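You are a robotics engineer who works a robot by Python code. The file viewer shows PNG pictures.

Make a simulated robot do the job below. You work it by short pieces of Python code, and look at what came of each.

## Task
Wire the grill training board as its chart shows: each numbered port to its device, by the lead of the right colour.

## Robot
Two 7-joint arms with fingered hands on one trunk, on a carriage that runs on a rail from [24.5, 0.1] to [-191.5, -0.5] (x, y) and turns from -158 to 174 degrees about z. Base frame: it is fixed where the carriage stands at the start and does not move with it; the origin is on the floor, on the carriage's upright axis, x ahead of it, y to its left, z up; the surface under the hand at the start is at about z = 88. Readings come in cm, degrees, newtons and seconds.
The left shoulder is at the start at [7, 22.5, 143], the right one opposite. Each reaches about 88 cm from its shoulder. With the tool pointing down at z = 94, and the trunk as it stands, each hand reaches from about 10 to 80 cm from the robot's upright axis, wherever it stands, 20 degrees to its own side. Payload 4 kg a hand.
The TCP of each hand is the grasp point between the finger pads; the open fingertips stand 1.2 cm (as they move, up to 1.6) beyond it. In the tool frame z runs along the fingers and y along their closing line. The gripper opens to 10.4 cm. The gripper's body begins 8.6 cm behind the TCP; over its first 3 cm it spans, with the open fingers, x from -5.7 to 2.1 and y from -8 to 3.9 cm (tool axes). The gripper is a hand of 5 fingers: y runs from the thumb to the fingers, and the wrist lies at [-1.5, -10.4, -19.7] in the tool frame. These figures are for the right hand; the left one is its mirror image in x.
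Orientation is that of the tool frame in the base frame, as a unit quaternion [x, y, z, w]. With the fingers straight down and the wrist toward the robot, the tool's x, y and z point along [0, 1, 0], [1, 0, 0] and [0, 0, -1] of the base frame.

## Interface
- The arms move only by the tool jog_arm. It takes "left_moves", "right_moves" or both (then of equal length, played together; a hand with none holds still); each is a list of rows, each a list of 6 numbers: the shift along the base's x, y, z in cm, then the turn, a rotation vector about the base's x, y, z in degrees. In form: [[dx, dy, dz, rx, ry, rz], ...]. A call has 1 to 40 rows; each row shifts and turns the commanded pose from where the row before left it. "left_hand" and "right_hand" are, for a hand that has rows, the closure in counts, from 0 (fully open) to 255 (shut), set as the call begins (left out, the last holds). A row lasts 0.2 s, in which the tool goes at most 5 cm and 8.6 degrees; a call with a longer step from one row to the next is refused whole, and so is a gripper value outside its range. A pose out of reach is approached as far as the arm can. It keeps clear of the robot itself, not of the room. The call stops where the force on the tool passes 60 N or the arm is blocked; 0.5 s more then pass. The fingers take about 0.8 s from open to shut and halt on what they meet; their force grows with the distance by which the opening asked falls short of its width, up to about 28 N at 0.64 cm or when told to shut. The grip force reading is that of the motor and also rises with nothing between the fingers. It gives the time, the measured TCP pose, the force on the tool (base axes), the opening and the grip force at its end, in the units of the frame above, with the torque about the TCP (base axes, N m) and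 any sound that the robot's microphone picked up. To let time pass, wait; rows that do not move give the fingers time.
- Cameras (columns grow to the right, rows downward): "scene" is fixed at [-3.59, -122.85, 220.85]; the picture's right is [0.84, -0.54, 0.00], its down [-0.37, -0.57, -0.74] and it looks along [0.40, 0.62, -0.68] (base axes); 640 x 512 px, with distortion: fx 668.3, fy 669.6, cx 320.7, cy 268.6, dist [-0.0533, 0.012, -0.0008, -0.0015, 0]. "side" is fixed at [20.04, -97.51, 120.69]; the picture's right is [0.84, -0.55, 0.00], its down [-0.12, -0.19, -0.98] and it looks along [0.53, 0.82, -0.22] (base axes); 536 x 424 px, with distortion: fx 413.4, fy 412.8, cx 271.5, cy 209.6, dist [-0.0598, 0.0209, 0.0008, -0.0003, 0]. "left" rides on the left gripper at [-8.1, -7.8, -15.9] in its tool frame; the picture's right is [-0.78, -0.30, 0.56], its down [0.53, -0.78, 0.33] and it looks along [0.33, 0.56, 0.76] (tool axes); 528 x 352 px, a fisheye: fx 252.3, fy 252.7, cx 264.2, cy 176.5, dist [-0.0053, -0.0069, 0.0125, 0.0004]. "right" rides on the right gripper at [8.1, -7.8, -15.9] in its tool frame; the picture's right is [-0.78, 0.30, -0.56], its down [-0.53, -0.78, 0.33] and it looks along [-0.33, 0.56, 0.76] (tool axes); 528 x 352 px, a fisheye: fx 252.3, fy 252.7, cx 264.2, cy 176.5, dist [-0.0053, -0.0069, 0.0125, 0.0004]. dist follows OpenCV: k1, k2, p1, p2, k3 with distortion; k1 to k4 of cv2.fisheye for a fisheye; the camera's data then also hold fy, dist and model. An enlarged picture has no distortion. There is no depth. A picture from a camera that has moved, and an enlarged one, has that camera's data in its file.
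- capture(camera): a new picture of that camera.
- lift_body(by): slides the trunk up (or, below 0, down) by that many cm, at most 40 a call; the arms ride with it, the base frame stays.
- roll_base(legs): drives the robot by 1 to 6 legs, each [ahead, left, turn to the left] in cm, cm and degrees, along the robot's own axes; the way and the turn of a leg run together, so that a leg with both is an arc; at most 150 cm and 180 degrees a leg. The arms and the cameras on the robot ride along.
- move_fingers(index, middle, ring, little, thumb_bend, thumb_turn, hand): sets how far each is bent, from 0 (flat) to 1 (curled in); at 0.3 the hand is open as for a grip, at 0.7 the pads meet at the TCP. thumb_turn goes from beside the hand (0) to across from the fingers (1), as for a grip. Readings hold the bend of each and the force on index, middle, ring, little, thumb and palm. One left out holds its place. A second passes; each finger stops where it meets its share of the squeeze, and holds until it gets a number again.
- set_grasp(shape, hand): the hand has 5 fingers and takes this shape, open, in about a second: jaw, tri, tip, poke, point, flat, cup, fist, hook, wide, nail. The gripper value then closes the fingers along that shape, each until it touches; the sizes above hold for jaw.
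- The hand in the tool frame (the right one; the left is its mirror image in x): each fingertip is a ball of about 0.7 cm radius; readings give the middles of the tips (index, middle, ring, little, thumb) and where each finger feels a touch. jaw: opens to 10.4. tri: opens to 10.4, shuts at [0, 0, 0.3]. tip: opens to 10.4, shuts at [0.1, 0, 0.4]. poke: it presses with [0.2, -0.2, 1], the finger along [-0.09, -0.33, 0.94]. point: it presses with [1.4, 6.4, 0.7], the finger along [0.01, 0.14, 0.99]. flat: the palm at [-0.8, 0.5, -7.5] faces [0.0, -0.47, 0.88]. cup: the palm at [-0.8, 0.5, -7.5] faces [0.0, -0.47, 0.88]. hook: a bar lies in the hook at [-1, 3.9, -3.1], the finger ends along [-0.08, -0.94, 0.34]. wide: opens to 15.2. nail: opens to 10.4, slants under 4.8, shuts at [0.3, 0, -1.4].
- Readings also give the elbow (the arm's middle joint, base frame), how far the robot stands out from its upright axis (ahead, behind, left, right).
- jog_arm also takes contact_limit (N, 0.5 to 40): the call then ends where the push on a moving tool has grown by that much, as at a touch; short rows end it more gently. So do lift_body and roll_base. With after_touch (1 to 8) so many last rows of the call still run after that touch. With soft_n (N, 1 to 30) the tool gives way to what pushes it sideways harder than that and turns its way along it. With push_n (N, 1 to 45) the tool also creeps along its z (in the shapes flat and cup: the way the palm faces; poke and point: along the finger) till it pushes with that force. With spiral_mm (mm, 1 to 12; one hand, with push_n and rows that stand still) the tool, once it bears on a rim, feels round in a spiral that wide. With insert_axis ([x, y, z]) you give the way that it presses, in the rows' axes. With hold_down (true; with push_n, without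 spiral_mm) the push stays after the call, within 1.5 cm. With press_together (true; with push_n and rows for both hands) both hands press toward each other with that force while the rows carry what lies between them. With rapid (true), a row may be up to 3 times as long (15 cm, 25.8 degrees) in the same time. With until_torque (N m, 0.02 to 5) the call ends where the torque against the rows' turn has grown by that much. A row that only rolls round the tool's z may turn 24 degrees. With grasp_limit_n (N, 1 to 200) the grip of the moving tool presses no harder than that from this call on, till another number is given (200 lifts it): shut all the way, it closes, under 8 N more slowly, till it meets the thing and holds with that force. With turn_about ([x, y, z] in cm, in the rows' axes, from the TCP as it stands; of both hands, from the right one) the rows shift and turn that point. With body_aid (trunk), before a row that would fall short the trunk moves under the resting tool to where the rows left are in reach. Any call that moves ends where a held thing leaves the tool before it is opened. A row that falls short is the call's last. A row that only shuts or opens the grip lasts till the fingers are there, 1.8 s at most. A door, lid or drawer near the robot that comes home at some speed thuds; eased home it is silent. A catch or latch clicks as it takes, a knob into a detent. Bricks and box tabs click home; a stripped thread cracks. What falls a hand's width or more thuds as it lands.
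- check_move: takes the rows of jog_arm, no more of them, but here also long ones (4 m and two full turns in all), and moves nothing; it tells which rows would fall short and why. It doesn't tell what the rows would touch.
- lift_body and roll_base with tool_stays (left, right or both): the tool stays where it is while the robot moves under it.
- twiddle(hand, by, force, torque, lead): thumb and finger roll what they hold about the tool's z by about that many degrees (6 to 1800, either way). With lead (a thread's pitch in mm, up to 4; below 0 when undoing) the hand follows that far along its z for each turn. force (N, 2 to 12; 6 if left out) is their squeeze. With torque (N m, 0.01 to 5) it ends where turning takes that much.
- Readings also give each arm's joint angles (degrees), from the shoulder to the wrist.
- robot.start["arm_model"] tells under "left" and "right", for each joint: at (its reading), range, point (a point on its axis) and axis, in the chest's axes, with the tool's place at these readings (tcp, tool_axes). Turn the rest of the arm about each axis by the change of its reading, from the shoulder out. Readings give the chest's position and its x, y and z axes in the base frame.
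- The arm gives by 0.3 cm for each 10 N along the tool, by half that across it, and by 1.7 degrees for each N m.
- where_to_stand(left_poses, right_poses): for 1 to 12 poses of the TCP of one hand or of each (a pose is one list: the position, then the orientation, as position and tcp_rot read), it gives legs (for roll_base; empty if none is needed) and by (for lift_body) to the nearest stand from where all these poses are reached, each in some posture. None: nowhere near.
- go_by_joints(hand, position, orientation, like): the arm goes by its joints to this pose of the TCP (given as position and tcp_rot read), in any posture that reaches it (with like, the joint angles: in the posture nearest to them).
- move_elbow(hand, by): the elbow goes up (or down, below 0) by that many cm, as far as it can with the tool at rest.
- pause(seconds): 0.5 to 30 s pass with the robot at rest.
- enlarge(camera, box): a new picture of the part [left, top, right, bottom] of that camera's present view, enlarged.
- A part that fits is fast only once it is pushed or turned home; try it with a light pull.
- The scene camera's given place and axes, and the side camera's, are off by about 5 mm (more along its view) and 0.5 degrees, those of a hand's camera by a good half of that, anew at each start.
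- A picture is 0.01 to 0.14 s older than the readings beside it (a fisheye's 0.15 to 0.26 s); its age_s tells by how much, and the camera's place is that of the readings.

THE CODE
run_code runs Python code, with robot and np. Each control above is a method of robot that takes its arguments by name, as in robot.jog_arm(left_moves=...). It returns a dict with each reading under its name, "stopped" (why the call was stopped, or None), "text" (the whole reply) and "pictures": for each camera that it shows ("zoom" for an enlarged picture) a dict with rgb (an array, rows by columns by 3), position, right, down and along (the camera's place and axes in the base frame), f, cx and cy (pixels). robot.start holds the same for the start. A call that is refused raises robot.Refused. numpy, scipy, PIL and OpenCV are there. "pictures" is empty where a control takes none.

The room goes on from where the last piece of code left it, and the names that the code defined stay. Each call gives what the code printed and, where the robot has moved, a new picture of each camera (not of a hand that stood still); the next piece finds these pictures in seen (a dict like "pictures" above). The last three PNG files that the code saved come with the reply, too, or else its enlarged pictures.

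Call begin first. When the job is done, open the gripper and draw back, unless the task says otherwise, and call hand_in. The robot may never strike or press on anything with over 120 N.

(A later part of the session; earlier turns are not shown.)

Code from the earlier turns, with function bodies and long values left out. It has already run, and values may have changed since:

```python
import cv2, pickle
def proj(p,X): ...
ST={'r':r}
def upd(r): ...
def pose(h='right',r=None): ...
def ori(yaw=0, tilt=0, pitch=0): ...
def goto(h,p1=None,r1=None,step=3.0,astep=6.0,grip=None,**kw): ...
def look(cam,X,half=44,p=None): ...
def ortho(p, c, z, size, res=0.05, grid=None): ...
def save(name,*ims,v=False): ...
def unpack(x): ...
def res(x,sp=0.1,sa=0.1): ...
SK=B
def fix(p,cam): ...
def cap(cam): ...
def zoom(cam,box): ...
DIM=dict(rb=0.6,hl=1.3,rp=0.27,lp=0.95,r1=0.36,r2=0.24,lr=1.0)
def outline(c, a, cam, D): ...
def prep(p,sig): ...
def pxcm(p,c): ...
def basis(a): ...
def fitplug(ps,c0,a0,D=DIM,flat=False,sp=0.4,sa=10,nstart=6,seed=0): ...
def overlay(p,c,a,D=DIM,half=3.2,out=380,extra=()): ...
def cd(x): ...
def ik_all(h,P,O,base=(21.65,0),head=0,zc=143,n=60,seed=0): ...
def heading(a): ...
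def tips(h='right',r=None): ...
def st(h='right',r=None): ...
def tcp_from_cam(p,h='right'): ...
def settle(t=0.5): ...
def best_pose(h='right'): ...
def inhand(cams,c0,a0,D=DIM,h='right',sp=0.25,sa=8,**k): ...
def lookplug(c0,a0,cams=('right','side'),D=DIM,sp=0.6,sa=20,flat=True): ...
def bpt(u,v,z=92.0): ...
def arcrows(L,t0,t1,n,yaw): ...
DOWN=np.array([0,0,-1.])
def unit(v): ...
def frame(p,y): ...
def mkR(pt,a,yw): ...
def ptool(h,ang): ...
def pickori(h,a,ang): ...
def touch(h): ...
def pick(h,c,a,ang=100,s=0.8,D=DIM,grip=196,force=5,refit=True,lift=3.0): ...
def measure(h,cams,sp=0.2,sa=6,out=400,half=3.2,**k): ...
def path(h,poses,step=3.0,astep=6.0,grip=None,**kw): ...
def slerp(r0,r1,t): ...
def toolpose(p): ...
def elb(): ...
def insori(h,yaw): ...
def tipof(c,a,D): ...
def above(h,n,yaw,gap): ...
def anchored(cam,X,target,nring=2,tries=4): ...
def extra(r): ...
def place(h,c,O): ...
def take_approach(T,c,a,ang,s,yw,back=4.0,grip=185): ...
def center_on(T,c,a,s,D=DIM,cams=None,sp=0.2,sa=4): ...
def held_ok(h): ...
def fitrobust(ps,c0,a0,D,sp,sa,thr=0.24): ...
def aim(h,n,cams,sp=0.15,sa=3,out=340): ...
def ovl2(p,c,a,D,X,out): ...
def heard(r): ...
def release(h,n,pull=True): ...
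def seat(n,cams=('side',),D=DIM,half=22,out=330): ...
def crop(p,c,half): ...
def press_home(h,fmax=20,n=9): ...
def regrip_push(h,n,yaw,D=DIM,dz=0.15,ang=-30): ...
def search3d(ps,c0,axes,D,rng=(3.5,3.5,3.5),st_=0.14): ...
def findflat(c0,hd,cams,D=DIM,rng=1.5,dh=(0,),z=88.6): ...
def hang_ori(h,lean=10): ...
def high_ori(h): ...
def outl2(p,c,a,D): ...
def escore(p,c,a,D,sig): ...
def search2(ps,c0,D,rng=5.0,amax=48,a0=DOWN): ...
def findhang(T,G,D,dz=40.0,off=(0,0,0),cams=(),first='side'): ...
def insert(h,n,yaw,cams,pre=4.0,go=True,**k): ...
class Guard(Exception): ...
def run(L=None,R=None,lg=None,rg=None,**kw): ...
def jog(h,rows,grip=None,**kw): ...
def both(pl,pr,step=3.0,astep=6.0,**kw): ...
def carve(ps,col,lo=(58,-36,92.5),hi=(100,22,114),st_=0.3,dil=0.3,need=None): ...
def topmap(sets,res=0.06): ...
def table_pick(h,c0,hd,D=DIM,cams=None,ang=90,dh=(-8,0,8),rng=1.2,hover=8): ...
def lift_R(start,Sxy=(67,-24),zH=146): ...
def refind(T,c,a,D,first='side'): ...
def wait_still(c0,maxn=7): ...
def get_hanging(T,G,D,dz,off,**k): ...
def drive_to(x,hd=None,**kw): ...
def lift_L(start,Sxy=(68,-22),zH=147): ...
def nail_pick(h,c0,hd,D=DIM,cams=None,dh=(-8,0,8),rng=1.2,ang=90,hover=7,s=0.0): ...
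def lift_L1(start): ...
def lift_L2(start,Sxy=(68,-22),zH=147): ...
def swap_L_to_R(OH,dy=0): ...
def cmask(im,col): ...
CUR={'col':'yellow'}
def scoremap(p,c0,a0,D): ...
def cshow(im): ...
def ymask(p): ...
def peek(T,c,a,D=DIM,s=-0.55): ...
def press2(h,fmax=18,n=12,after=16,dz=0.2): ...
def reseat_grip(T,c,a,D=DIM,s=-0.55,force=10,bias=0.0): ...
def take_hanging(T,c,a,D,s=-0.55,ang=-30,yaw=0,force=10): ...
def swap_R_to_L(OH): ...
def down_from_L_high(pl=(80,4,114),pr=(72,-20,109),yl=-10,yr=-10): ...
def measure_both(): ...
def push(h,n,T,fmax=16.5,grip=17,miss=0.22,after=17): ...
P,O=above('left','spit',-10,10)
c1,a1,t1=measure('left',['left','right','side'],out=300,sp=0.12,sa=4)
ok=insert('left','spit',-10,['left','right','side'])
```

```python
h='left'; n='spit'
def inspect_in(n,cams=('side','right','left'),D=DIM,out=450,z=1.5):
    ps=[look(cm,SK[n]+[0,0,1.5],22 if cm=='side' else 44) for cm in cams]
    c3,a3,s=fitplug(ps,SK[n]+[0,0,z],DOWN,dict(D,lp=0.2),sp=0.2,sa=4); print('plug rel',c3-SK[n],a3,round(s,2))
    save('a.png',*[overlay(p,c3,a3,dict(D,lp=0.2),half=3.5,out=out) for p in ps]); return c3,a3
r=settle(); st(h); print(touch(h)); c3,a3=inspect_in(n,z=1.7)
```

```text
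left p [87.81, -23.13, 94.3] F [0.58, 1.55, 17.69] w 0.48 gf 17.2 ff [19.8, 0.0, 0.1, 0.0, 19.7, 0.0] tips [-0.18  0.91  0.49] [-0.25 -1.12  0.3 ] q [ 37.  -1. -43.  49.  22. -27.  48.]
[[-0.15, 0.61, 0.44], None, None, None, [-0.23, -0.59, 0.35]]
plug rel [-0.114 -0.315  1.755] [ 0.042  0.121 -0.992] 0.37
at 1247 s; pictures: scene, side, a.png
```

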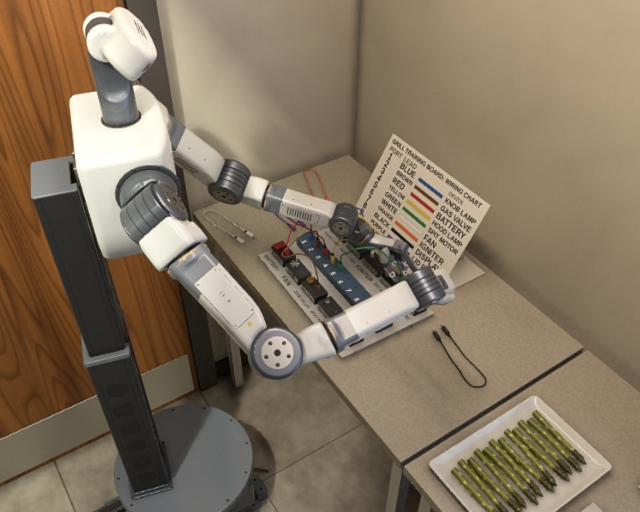

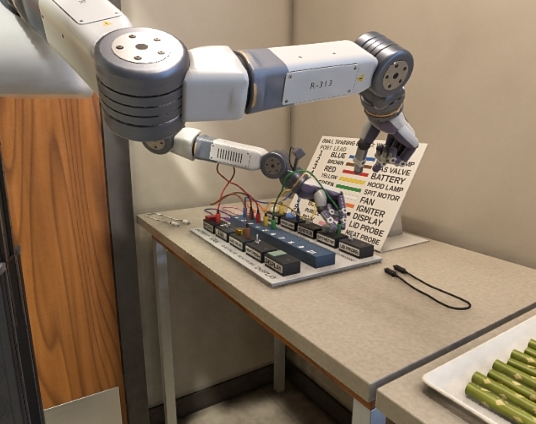

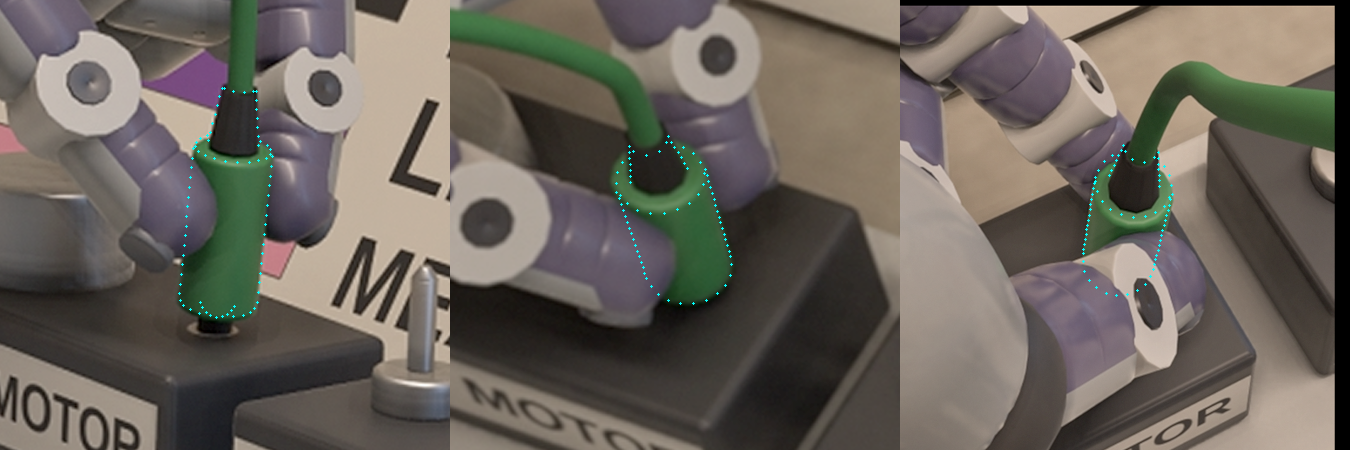

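```python
def upright(h,n,a,lev=2.3,ease=True):
    F=ST['r'][h+'_mean force'][2]; up=max(0,(F-7)*0.09) if ease else 0
    d=np.array([a[0],a[1],0])*lev
    r=jog(h,[[d[0]/2,d[1]/2,up/2,0,0,0]]*2+[[0]*6]*2); r=settle(); print('F',r[h+'_mean force'])
upright(h,n,a3); c3,a3=inspect_in(n,z=1.7)
if np.hypot(a3[0],a3[1])<0.06:
    s_=press2(h,fmax=17.5,after=16); print(s_); r=settle(); c3,a3=inspect_in(n,z=1.35 if s_ else 1.7)
```

```text
F [0.75, -1.25, 5.64]
plug rel [-0.065 -0.016  1.639] [ 0.009 -0.037 -0.999] 0.37
0.04:8.3(-0.2,-0.2)[-0.16,-0.25] 0.27:9.3(-0.1,-0.4)[-0.16,-0.25] 0.53:9.2(0.5,-0.5)[-0.16,-0.25]*snap 0.56:10.6(0.2,-0.1)[-0.16,-0.25] 0.58:12.3(-0.2,0.2)[-0.16,-0.25] 0.57:15.4(-0.2,2.1)[-0.16,-0.25] 0.60:16.5(0.3,0.7)[-0.16,-0.28]
True
plug rel [-0.054 -0.096  1.308] [-0.03  -0.033 -0.999] 0.35
at 1254 s; pictures: scene, left, side, a.png
```

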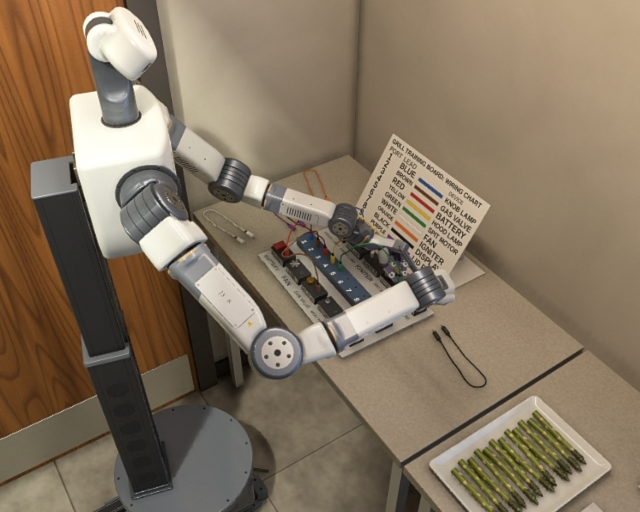

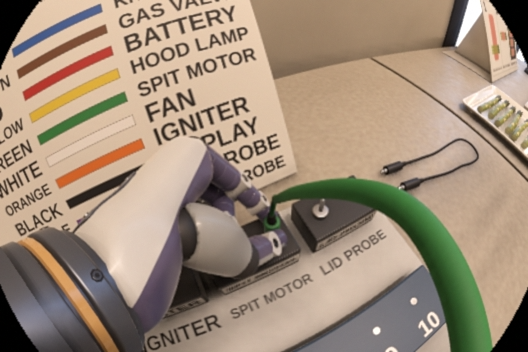

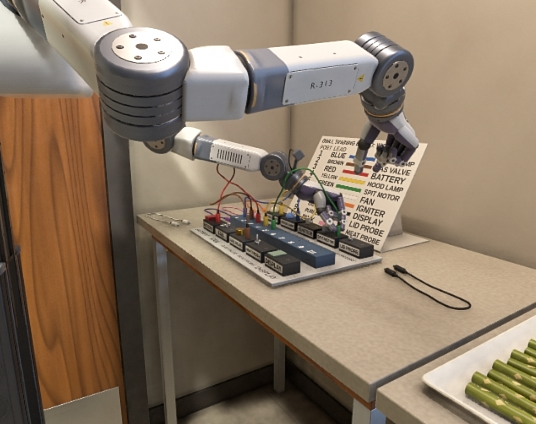

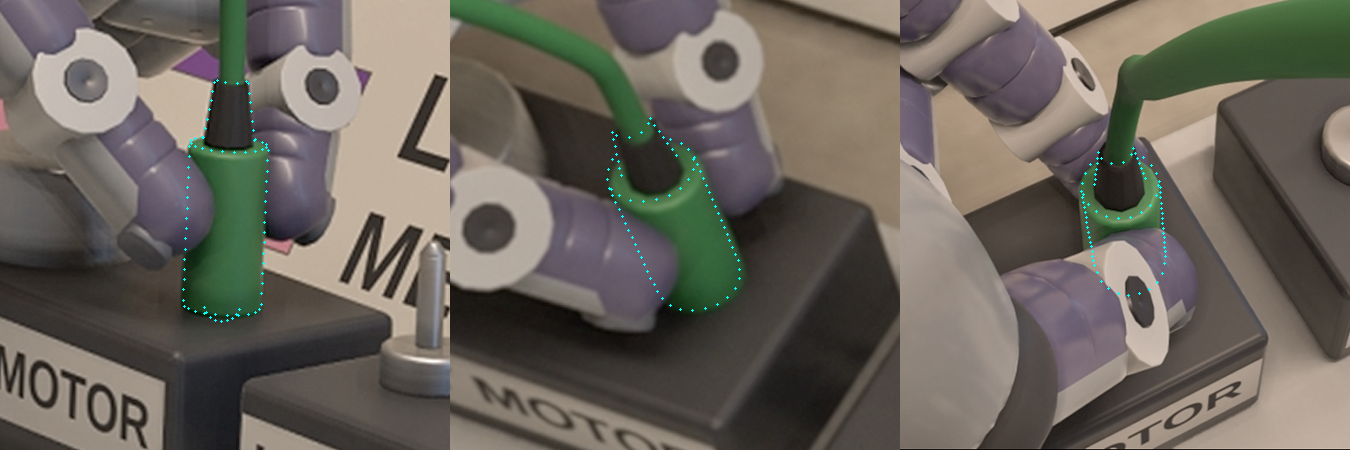

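```python
release(h,n,pull=False)
r=goto('left',pose('left')[0]+[0.5,4,6],pose('left')[1],step=1.5,contact_limit=3); r=settle()
save('a.png',look('side',[82,-14,103],60)['rgb'],look('right',[82,-14,103],90)['rgb']); elb()
```

```text
pull [1.42, -2.44, 1.26] []
left p [88.52, -17.85, 98.32] F [-0.3, 0.1, -0.6] w 2.1 gf 0.1 ff [0.0, 0.1, 0.0, 0.0, 0.0, 0.1] tips [0.04 1.79 0.5 ] [-0.09 -1.8   0.23] q [ 35.  10. -42.  66.  26. -37.  49.]
elbows L [58.11, 23.45, 116.9] R [34.26, -50.58, 124.06] out [70.8, 232.7, 39.1, 72.8] qL [ 35.  17. -41.  79.  30. -46.  50.]
at 1265 s; pictures: scene, left, side, a.png
```

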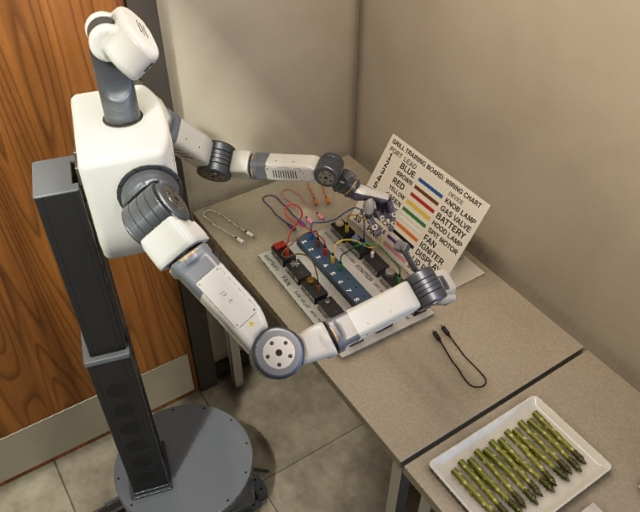

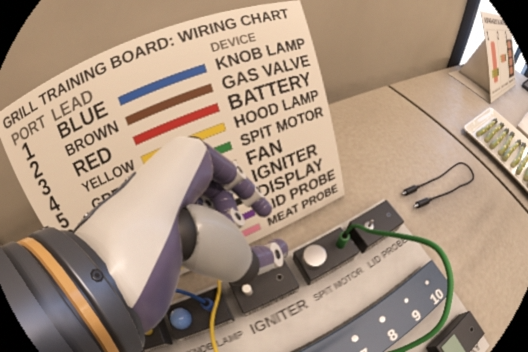

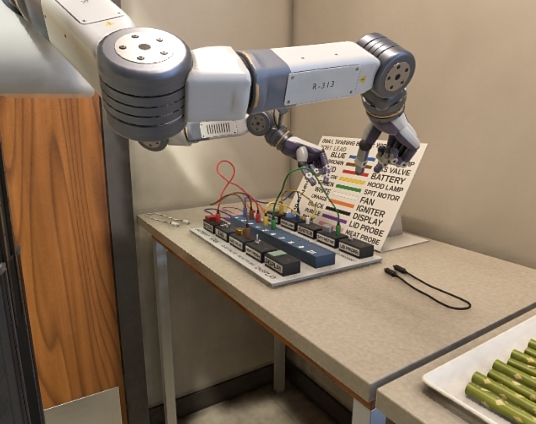

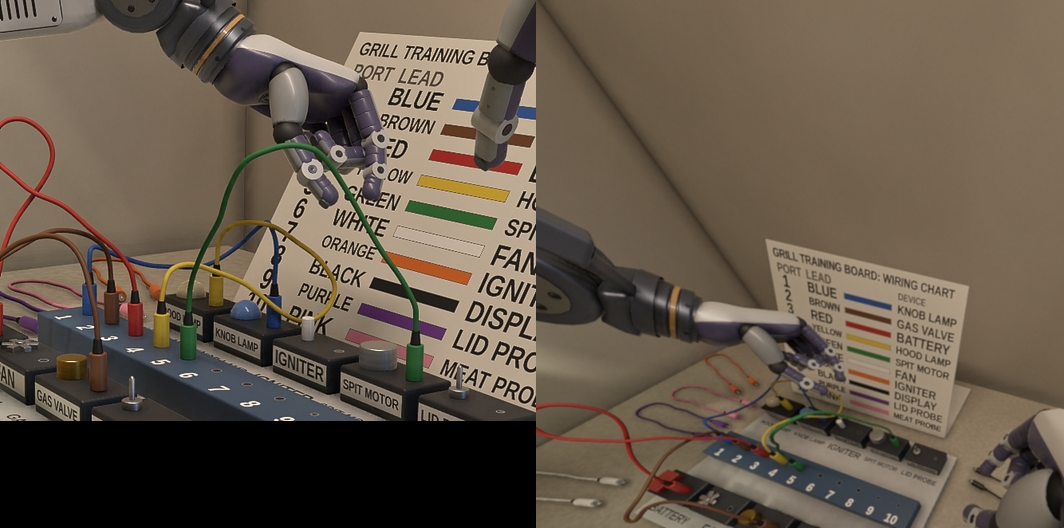

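```python
r=path('left',[([87,-6,115],pose('left')[1]),([78,8,119],ori(0,-30))],grip=180); r=settle(); elb()
save('b.png',*seat('spit',('side',)),*seat(5,('side',)))
def cmask(p,col):
    hsv=cv2.cvtColor(p['rgb'],cv2.COLOR_RGB2HSV).astype(int); H,S,V=hsv[...,0],hsv[...,1],hsv[...,2]
    m={'green':(H>40)&(H<85)&(S>70)&(V>25),'yellow':(H>=18)&(H<=30)&(S>160)&(V>70),'red':((H<5)|(H>172))&(S>150)&(V>50),'blue':(H>100)&(H<118)&(S>130)&(V>50),
       'orange':(H>=6)&(H<=15)&(S>185)&(V>100),'purple':(H>125)&(H<150)&(S>110)&(V>40),'pink':((H>160)|(H<3))&(S>70)&(S<150)&(V>110),'brown':(H>=5)&(H<=14)&(S>120)&(V<130)&(V>35)}[col]
    return m.astype(np.uint8)
def trace(col,box,ps,res=0.3):
    X,Y,Z=np.meshgrid(*[np.arange(a,b,res) for a,b in box],indexing='ij'); Q=np.c_[X.ravel(),Y.ravel(),Z.ravel()]
    for p in ps:
        m=cv2.dilate(cmask(p,col),np.ones((3,3),np.uint8)); uv=proj(p,Q); u=uv[:,0].round().astype(int); v=uv[:,1].round().astype(int)
        ok=(u>=0)&(v>=0)&(u<m.shape[1])&(v<m.shape[0]); k=np.zeros(len(Q),bool); k[ok]=m[v[ok],u[ok]]>0; Q=Q[k]
    return Q
def thin(Q,d=2.0):
    out=[]; Q=Q[np.argsort(-Q[:,1])]
    while len(Q):
        k=np.linalg.norm(Q-Q[0],axis=1)<d; 
        if k.sum()>2: out.append(Q[k].mean(0))
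        Q=Q[~k]
    return np.round(np.array(out),1)
C=[82,-17,101]; ps=[look('side',C,60),look('right',C,100),look('left',C,110)]
print(thin(trace('green',[(68,94),(-30,-4),(95,114)],ps),2.5))
save('a.png',*[p['rgb'] for p in ps])
```

```text
elbows L [47.87, 30.43, 112.61] R [34.24, -50.38, 124.09] out [67.4, 232.7, 42.1, 72.8] qL [ 13.  22.   3. 129.  34. -93.  43.]
seat spit off [-0.028 -0.023 -0.078] axis [-0.054 -0.064 -0.996] 0.62
seat 5 off [-0.012 -0.053 -0.066] axis [-0.038 -0.058 -0.998] 0.56
[[ 77.1 -10.   96.5]
 [ 76.9 -11.1  98.9]
 [ 76.6 -12.7 100.9]
 [ 76.4 -14.4 102.8]
 [ 76.  -16.3 105.2]
 [ 75.9 -17.8 107.1]
 [ 77.2 -19.4 108.7]
 [ 79.9 -20.8 108.6]
 [ 81.7 -21.3 106.9]
 [ 83.2 -21.4 104.8]
 [ 87.6 -23.2  96. ]
 [ 86.  -24.8  98.6]]
at 1272 s; pictures: scene, left, side, b.png, a.png
```

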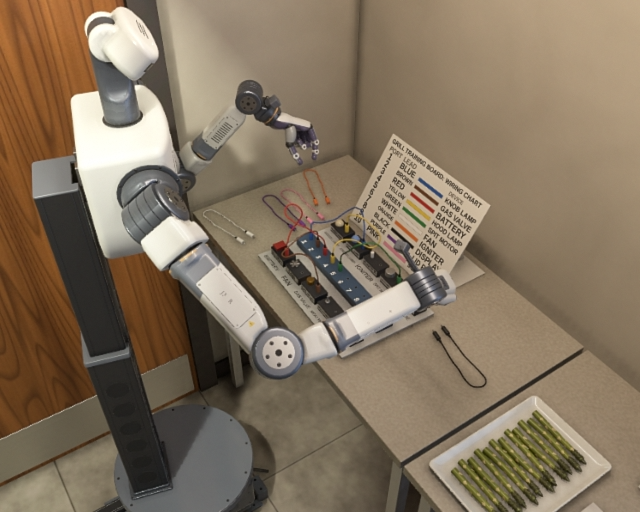

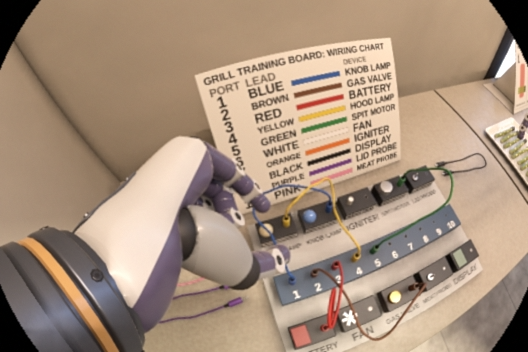

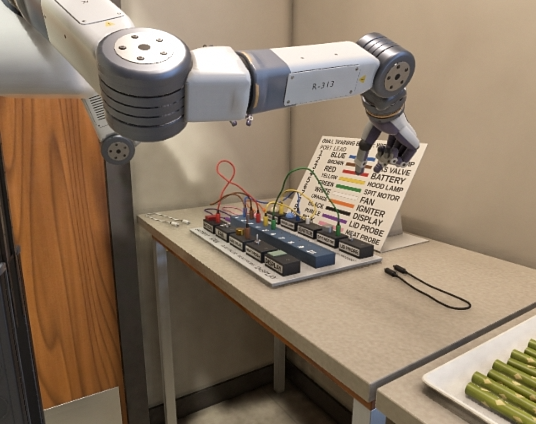

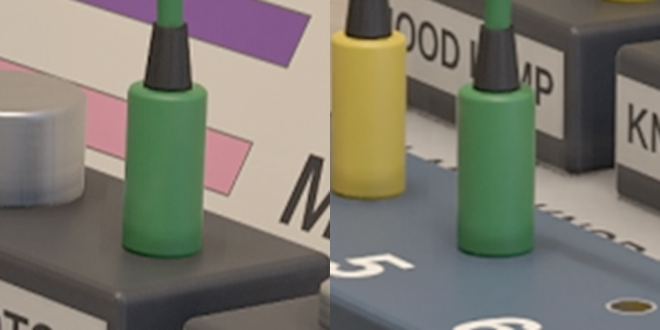

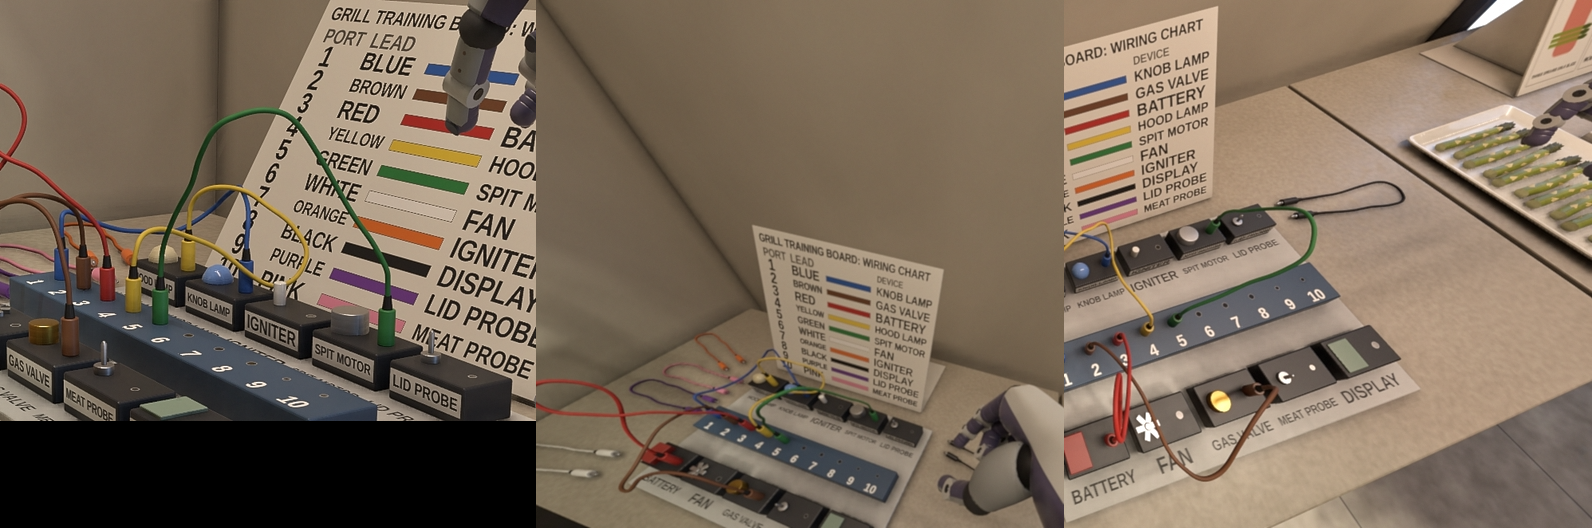

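```python
O=ori(35,0,10)
r=goto('right',[71,-29,108],O,grip=245); r=goto('right',[72,-25.5,102.5],O,step=2,contact_limit=2.5)
for p in ([80,-18.5,102],[86,-13,101],[90,-9.5,99]):
    r=goto('right',p,O,step=1.5,contact_limit=2.5); print(p,r['right_contact_force'])
    if r['stopped']: break
r=settle(1.0)
save('a.png',look('side',C,60)['rgb'],look('left',C,110)['rgb'])
```

```text
[80, -18.5, 102] [0.9, -0.2, -0.3]
[86, -13, 101] [0.3, -1.0, -0.4]
STOPPED: stopped in row 3 (right hand): the force on the tool changed by as much as was asked; the commanded pose now l
goto residual [-2.52 -1.98  1.01] 0.2
[90, -9.5, 99] [-0.7, -1.2, -1.3]
at 1289 s; pictures: scene, right, side, a.png
```

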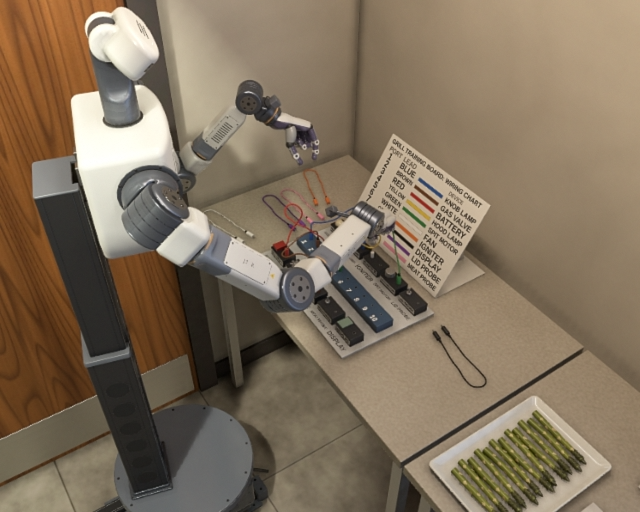

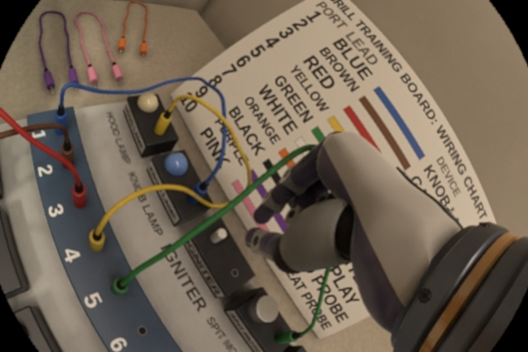

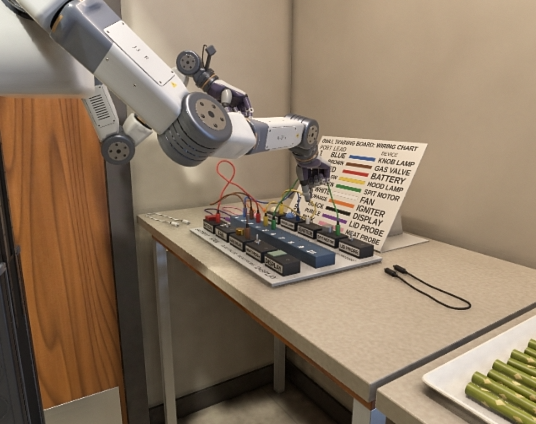

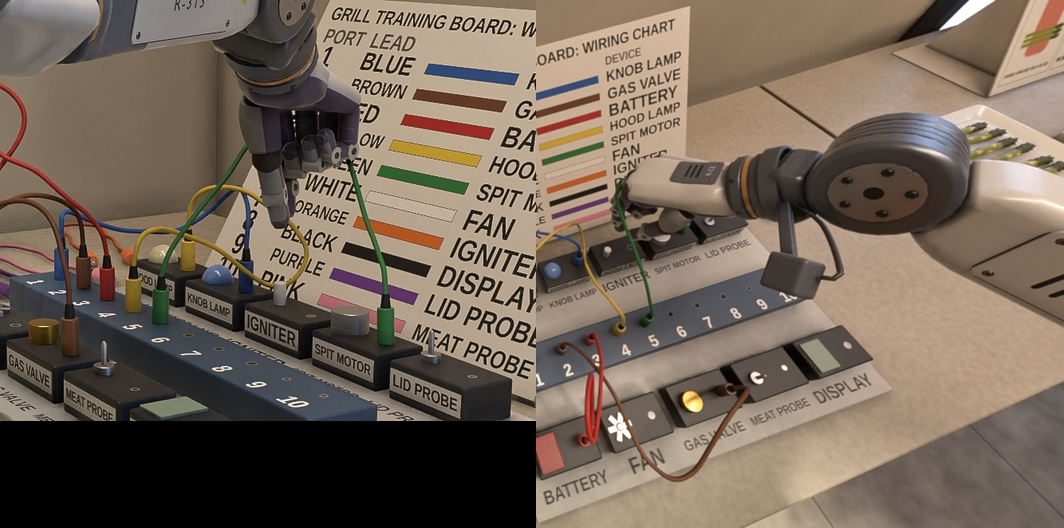

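```python
r=goto('right',[80,-19,102],O,step=1.2,contact_limit=2.5)
r=goto('right',[73,-27,104],O,step=2); r=goto('right',[72,-42,113],ori(0,30),grip=180); r=settle(1.5)
ps=[look('side',C,60),look('right',C,100),look('left',C,110)]
print(thin(trace('green',[(68,96),(-30,-2),(95,114)],ps),2.5))
save('a.png',*[p['rgb'] for p in ps]); save('b.png',*seat('spit',('side',)),*seat(5,('side',)))
```

```text
[[ 77.3  -9.9  96.7]
 [ 77.4 -10.9  99.3]
 [ 77.5 -12.2 101.6]
 [ 77.8 -13.5 103.9]
 [ 77.9 -14.8 106.6]
 [ 78.3 -15.8 108.6]
 [ 79.9 -17.5 110. ]
 [ 81.9 -18.9 109.6]
 [ 83.  -20.4 108. ]
 [ 87.8 -22.9  96.1]
 [ 83.2 -26.9 100.3]]
seat spit off [-0.026  0.045  0.061] axis [-0.022 -0.069 -0.997] 0.63
seat 5 off [ 0.019 -0.038 -0.064] axis [-0.052 -0.056 -0.997] 0.55
at 1299 s; pictures: scene, right, side, a.png, b.png
```

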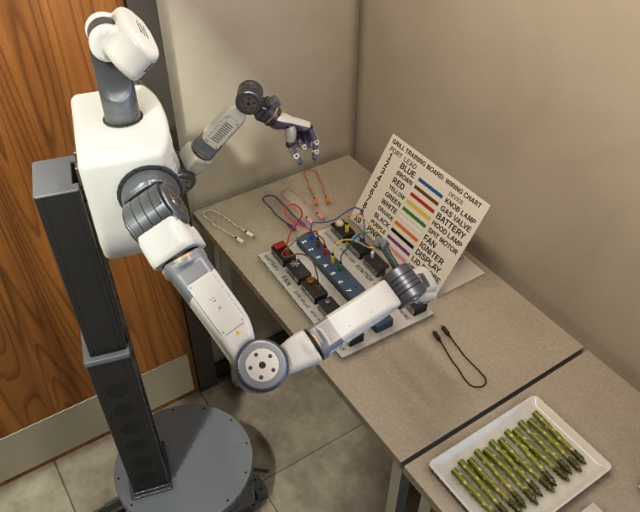

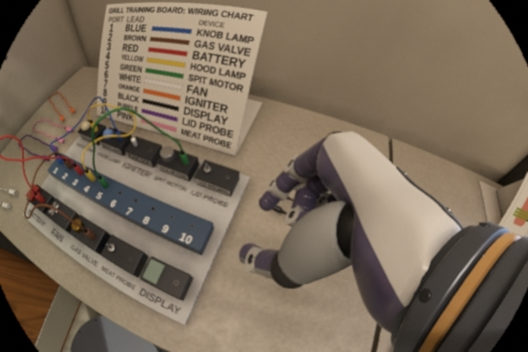

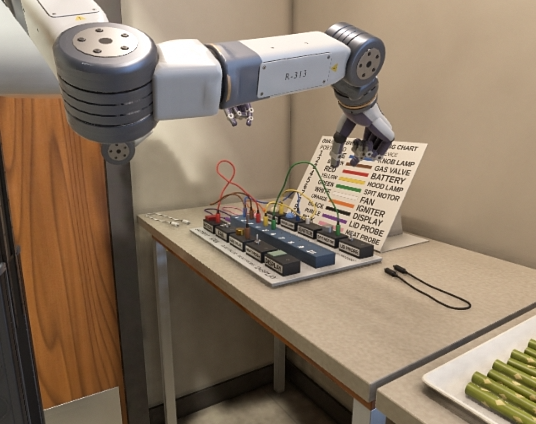

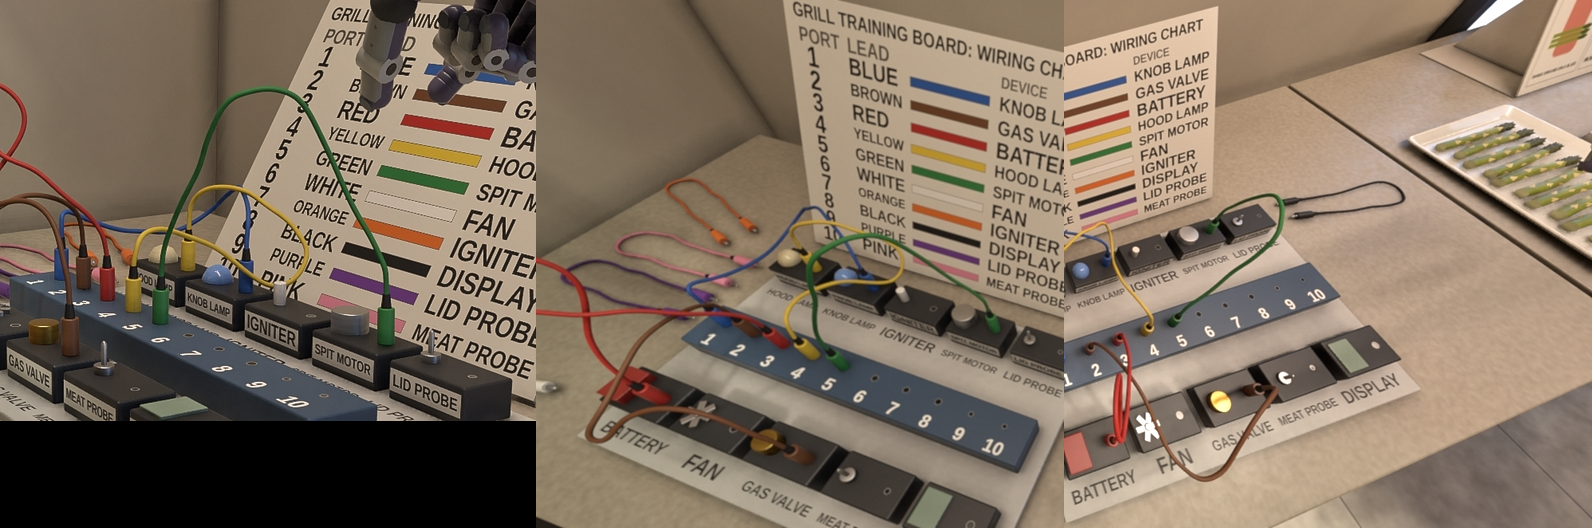

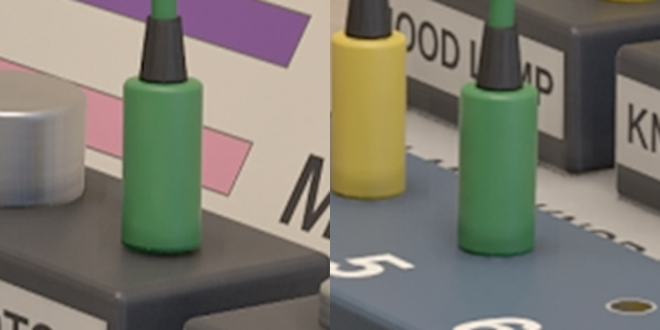

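```python
CUR['col']='white'
r=both(([80,6,119],ori(0,-20)),([80,-38,113],ori(0,30)),step=3); elb()
drive_to(9.5); elb()
r=goto('left',[66,20,106],ori(5,0),grip=150); r=settle(); elb()
im=ortho(cap('left'),[76,25],88.5,(46,36),res=0.07,grid=5); im2=ortho(look('scene',[76,25,88],90),[76,25],88.5,(46,36),res=0.07,grid=5); save('a.png',im,im2)
```

```text
elbows L [52.26, 29.3, 114.25] R [37.95, -48.42, 123.26] out [69.4, 232.7, 42.0, 72.8] qL [ 22.  22.  -8. 124.  25. -98.  44.]
base [9.7, 0.31, -14.6] None L [65.87, 6.24, 118.92] R [65.87, -38.02, 112.99] [38.64, 28.93, 114.42]
elbows L [38.64, 28.93, 114.42] R [23.84, -47.94, 123.14] out [69.6, 219.0, 42.0, 68.8] qL [ 22.  22.  -8. 124.  25. -98.  44.]
elbows L [28.69, 31.54, 111.3] R [23.66, -48.07, 123.08] out [69.4, 219.0, 41.7, 68.8] qL [  3.  22.   2. 118.   8. -87.  25.]
at 1311 s; pictures: scene, right, left, side, a.png
```

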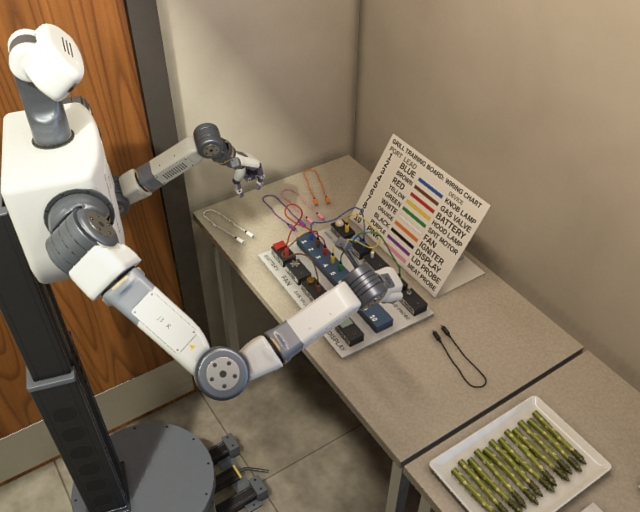

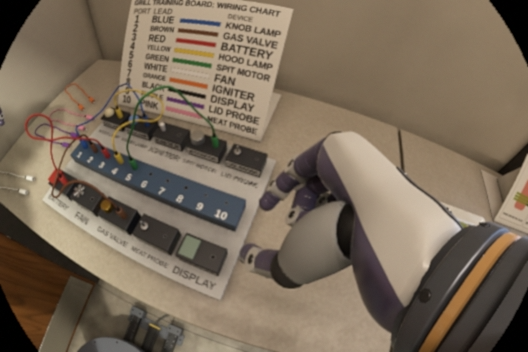

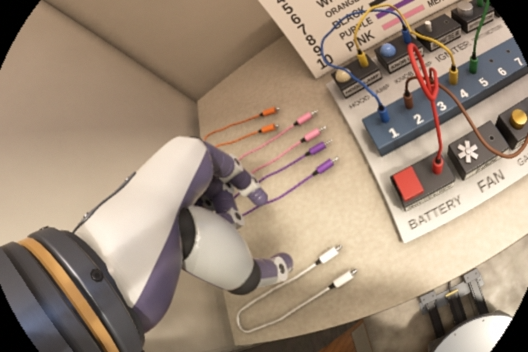

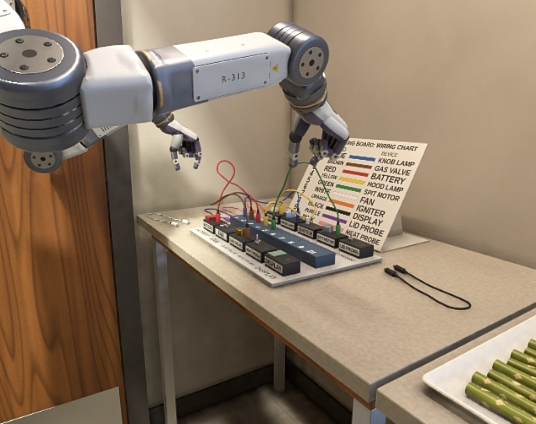

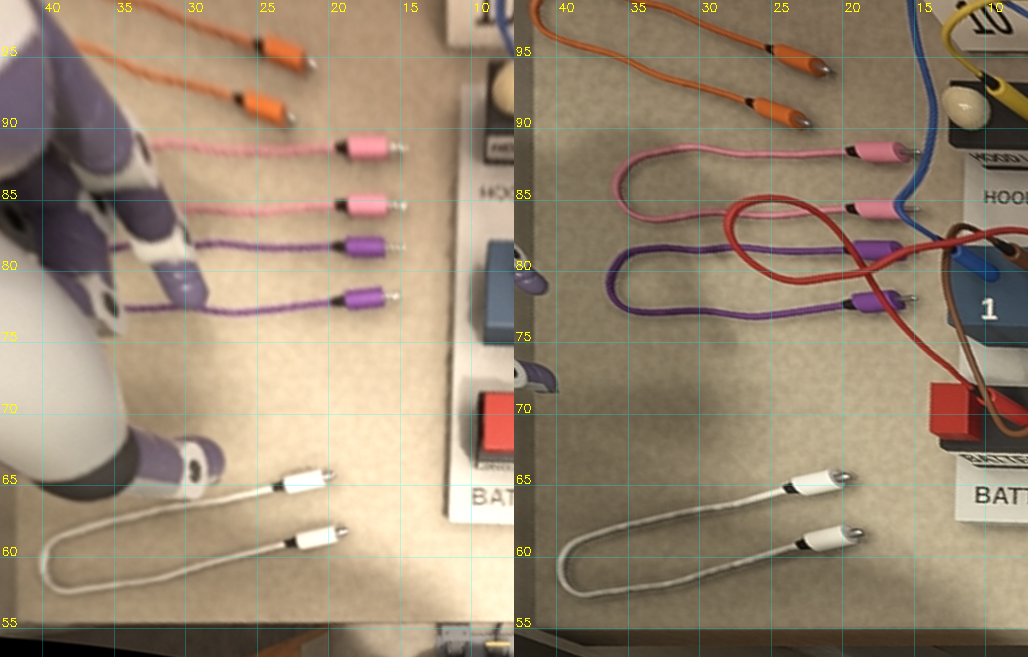

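```python
r=upd(robot.move_elbow(hand='left',by=-5)); elb()
ok=nail_pick('left',np.array([65.1,21.6]),-77,DIM); print(ok); elb()
```

```text
elbows L [28.25, 26.64, 109.81] R [23.66, -48.07, 123.08] out [69.5, 219.0, 39.9, 68.8] qL [  4.  13.   8. 118.   4. -88.  16.]
Traceback (most recent call last):
  File "code55", line 23, in findflat
    c,a,s=search3d(ps,c0,[Rz(hd+d).apply([1,0,0]) for d in dh],D,(rng,rng,0),0.1); c,a,s=fitplug(ps,c,a,D,flat=True,sp=0.15,sa=8,nstart=3)
          ~~~~~~~~^^^^^^^^^^^^^^^^^^^^^^^^^^^^^^^^^^^^^^^^^^^^^^^^^^^^^^^^^^^^^^^
  File "code55", line 17, in search3d
    m,s=scoremap(p,c0,unit(a0),D); m=cv2.dilate(m,np.ones((3,3),np.uint8)); tot=tot+map_coordinates(m,[(uv[:,1]+.5)*s-.5,(uv[:,0]+.5)*s-.5],order=1,cval=0)
        ~~~~~~~~^^^^^^^^^^^^^^^^^
  File "code86", line 14, in scoremap
    if key not in p: p[key]=cv2.resize(cmask(p['rgb'],CUR['col']).astype(np.float32),m.shape[::-1],interpolation=cv2.INTER_AREA)
                                       ~~~~~^^^^^^^^^^^^^^^^^^^^^
  File "code125", line 5, in cmask
    hsv=cv2.cvtColor(p['rgb'],cv2.COLOR_RGB2HSV).astype(int); H,S,V=hsv[...,0],hsv[...,1],hsv[...,2]
                     ~^^^^^^^
IndexError: only integers, slices (`:`), ellipsis (`...`), numpy.newaxis (`None`) and integer or boolean arrays are valid indices
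at 1319 s; pictures: scene, left, side, 2209_zoom.png
```

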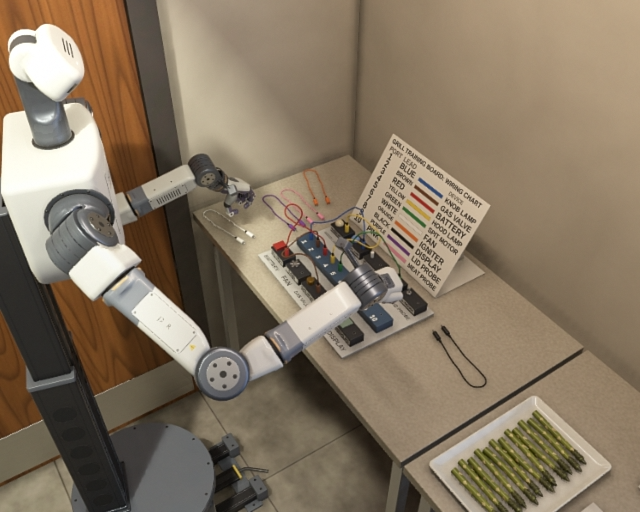

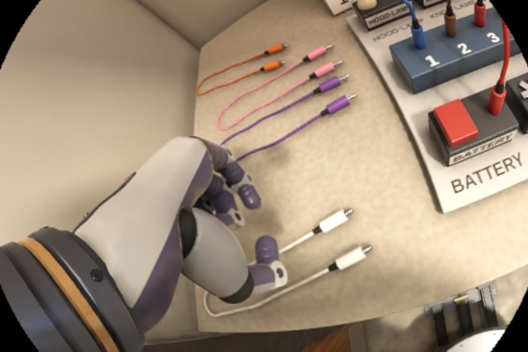

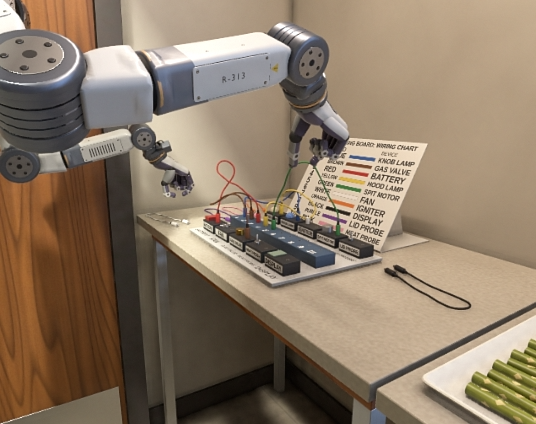

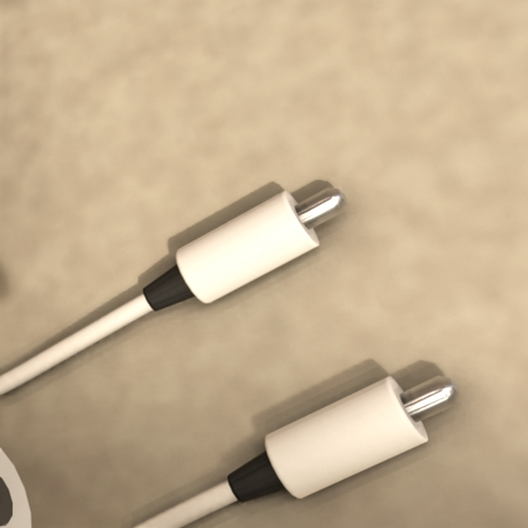

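```python
import linecache,re,ast
cordmask=cmask
srcs={k:''.join(v[2]) for k,v in linecache.cache.items() if k.startswith('code') and len(v)>2}
for nm in ['cmask','trace','thin','peek','upright','press2','inspect_in','reseat_grip','measure_both','ymask','samp']:
    print(nm,[k for k,s_ in srcs.items() if re.search(r'^\s*def %s\('%nm,s_,re.M)])
s86=srcs['code86']; node=[n_ for n_ in ast.parse(s86).body if isinstance(n_,ast.FunctionDef) and n_.name=='cmask'][0]
src=ast.get_source_segment(s86,node); print(src); exec(src)
def trace(col,box,ps,res=0.3):
    X,Y,Z=np.meshgrid(*[np.arange(a,b,res) for a,b in box],indexing='ij'); Q=np.c_[X.ravel(),Y.ravel(),Z.ravel()]
    for p in ps:
        m=cv2.dilate(cordmask(p,col),np.ones((3,3),np.uint8)); uv=proj(p,Q); u=uv[:,0].round().astype(int); v=uv[:,1].round().astype(int)
        ok=(u>=0)&(v>=0)&(u<m.shape[1])&(v<m.shape[0]); k=np.zeros(len(Q),bool); k[ok]=m[v[ok],u[ok]]>0; Q=Q[k]
    return Q
```

```text
cmask ['code67', 'code86', 'code125']
trace ['code125', 'code130']
thin ['code125']
peek ['code95']
upright ['code123']
press2 ['code107']
inspect_in ['code122']
reseat_grip ['code116']
measure_both ['code118']
ymask ['code94']
samp ['code94']
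at 1319 s; pictures: none, as the robot has not moved
```

```python
ok=nail_pick('left',np.array([65.1,21.6]),-77,DIM); print(ok); elb()
```

```text
plug [65.219 21.406 88.6  ] heading -77.8 score 0.64
tips [-0.17  1.97 -1.28] [-0.19 -1.85 -1.44] 2.35
refit [65.108 21.308 88.6  ] 0.57 [-0.281  0.104 -2.054]
STOPPED: stopped in row 3 (left hand): the force on the tool changed by as much as was asked; the commanded pose now li
left p [64.97, 21.51, 88.24] F [0.0, 1.0, 1.4] w 2.28 gf 0.1 ff [0.0, 0.1, 0.0, 0.1, 1.7, 0.1] tips [-0.17  1.97 -1.28] [-0.32 -2.02 -1.39] q [ -5.  12.   3.  95.  -6. -57.  30.]
left p [64.92, 21.5, 88.2] F [0.14, 0.07, 2.12] w 2.32 gf 0.1 ff [0.0, 0.0, 0.0, 0.0, 3.0, 0.0] tips [-0.17  1.97 -1.28] [-0.34 -2.   -1.5 ] q [ -5.  12.   3.  95.  -6. -57.  30.]
left p [64.97, 21.44, 88.02] F [0.0, -0.32, 2.97] w 0.54 gf 4.8 ff [6.6, 0.1, 0.1, 0.1, 6.0, 0.1] tips [-0.47  0.88 -1.39] [-0.39 -1.43 -1.44] q [ -5.  12.   3.  95.  -6. -57.  30.]
[[0.12, 0.31, -0.82], None, None, None, [0.13, -0.92, -0.59]]
STOPPED: stopped in row 3 (left hand): the held thing left the tool; the commanded pose is now the measured one
Traceback (most recent call last):
  File "code131", line 1, in <module>
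    ok=nail_pick('left',np.array([65.1,21.6]),-77,DIM); print(ok); elb()
  File "code82", line 14, in nail_pick
    r=jog(h,[[0,0,0.8,0,0,0]]*4); r=settle(); st(h); print(touch(h))
  File "code66", line 32, in jog
    return run(L=rows,lg=grip,**kw) if h=='left' else run(R=rows,rg=grip,**kw)
           ~~~^^^^^^^^^^^^^^^^^^^^^
  File "code66", line 24, in run
    if 'blocked' in r['stopped'] or 'left the tool' in r['stopped']: raise Guard(r['stopped'])
                                                                     ^^^^^^^^^^^^^^^^^^^^^^^^^
Guard: stopped in row 3 (left hand): the held thing left the tool; the commanded pose is now the measured one
at 1331 s; pictures: scene, left, side, 2216_zoom.png, 2221_zoom.png
```

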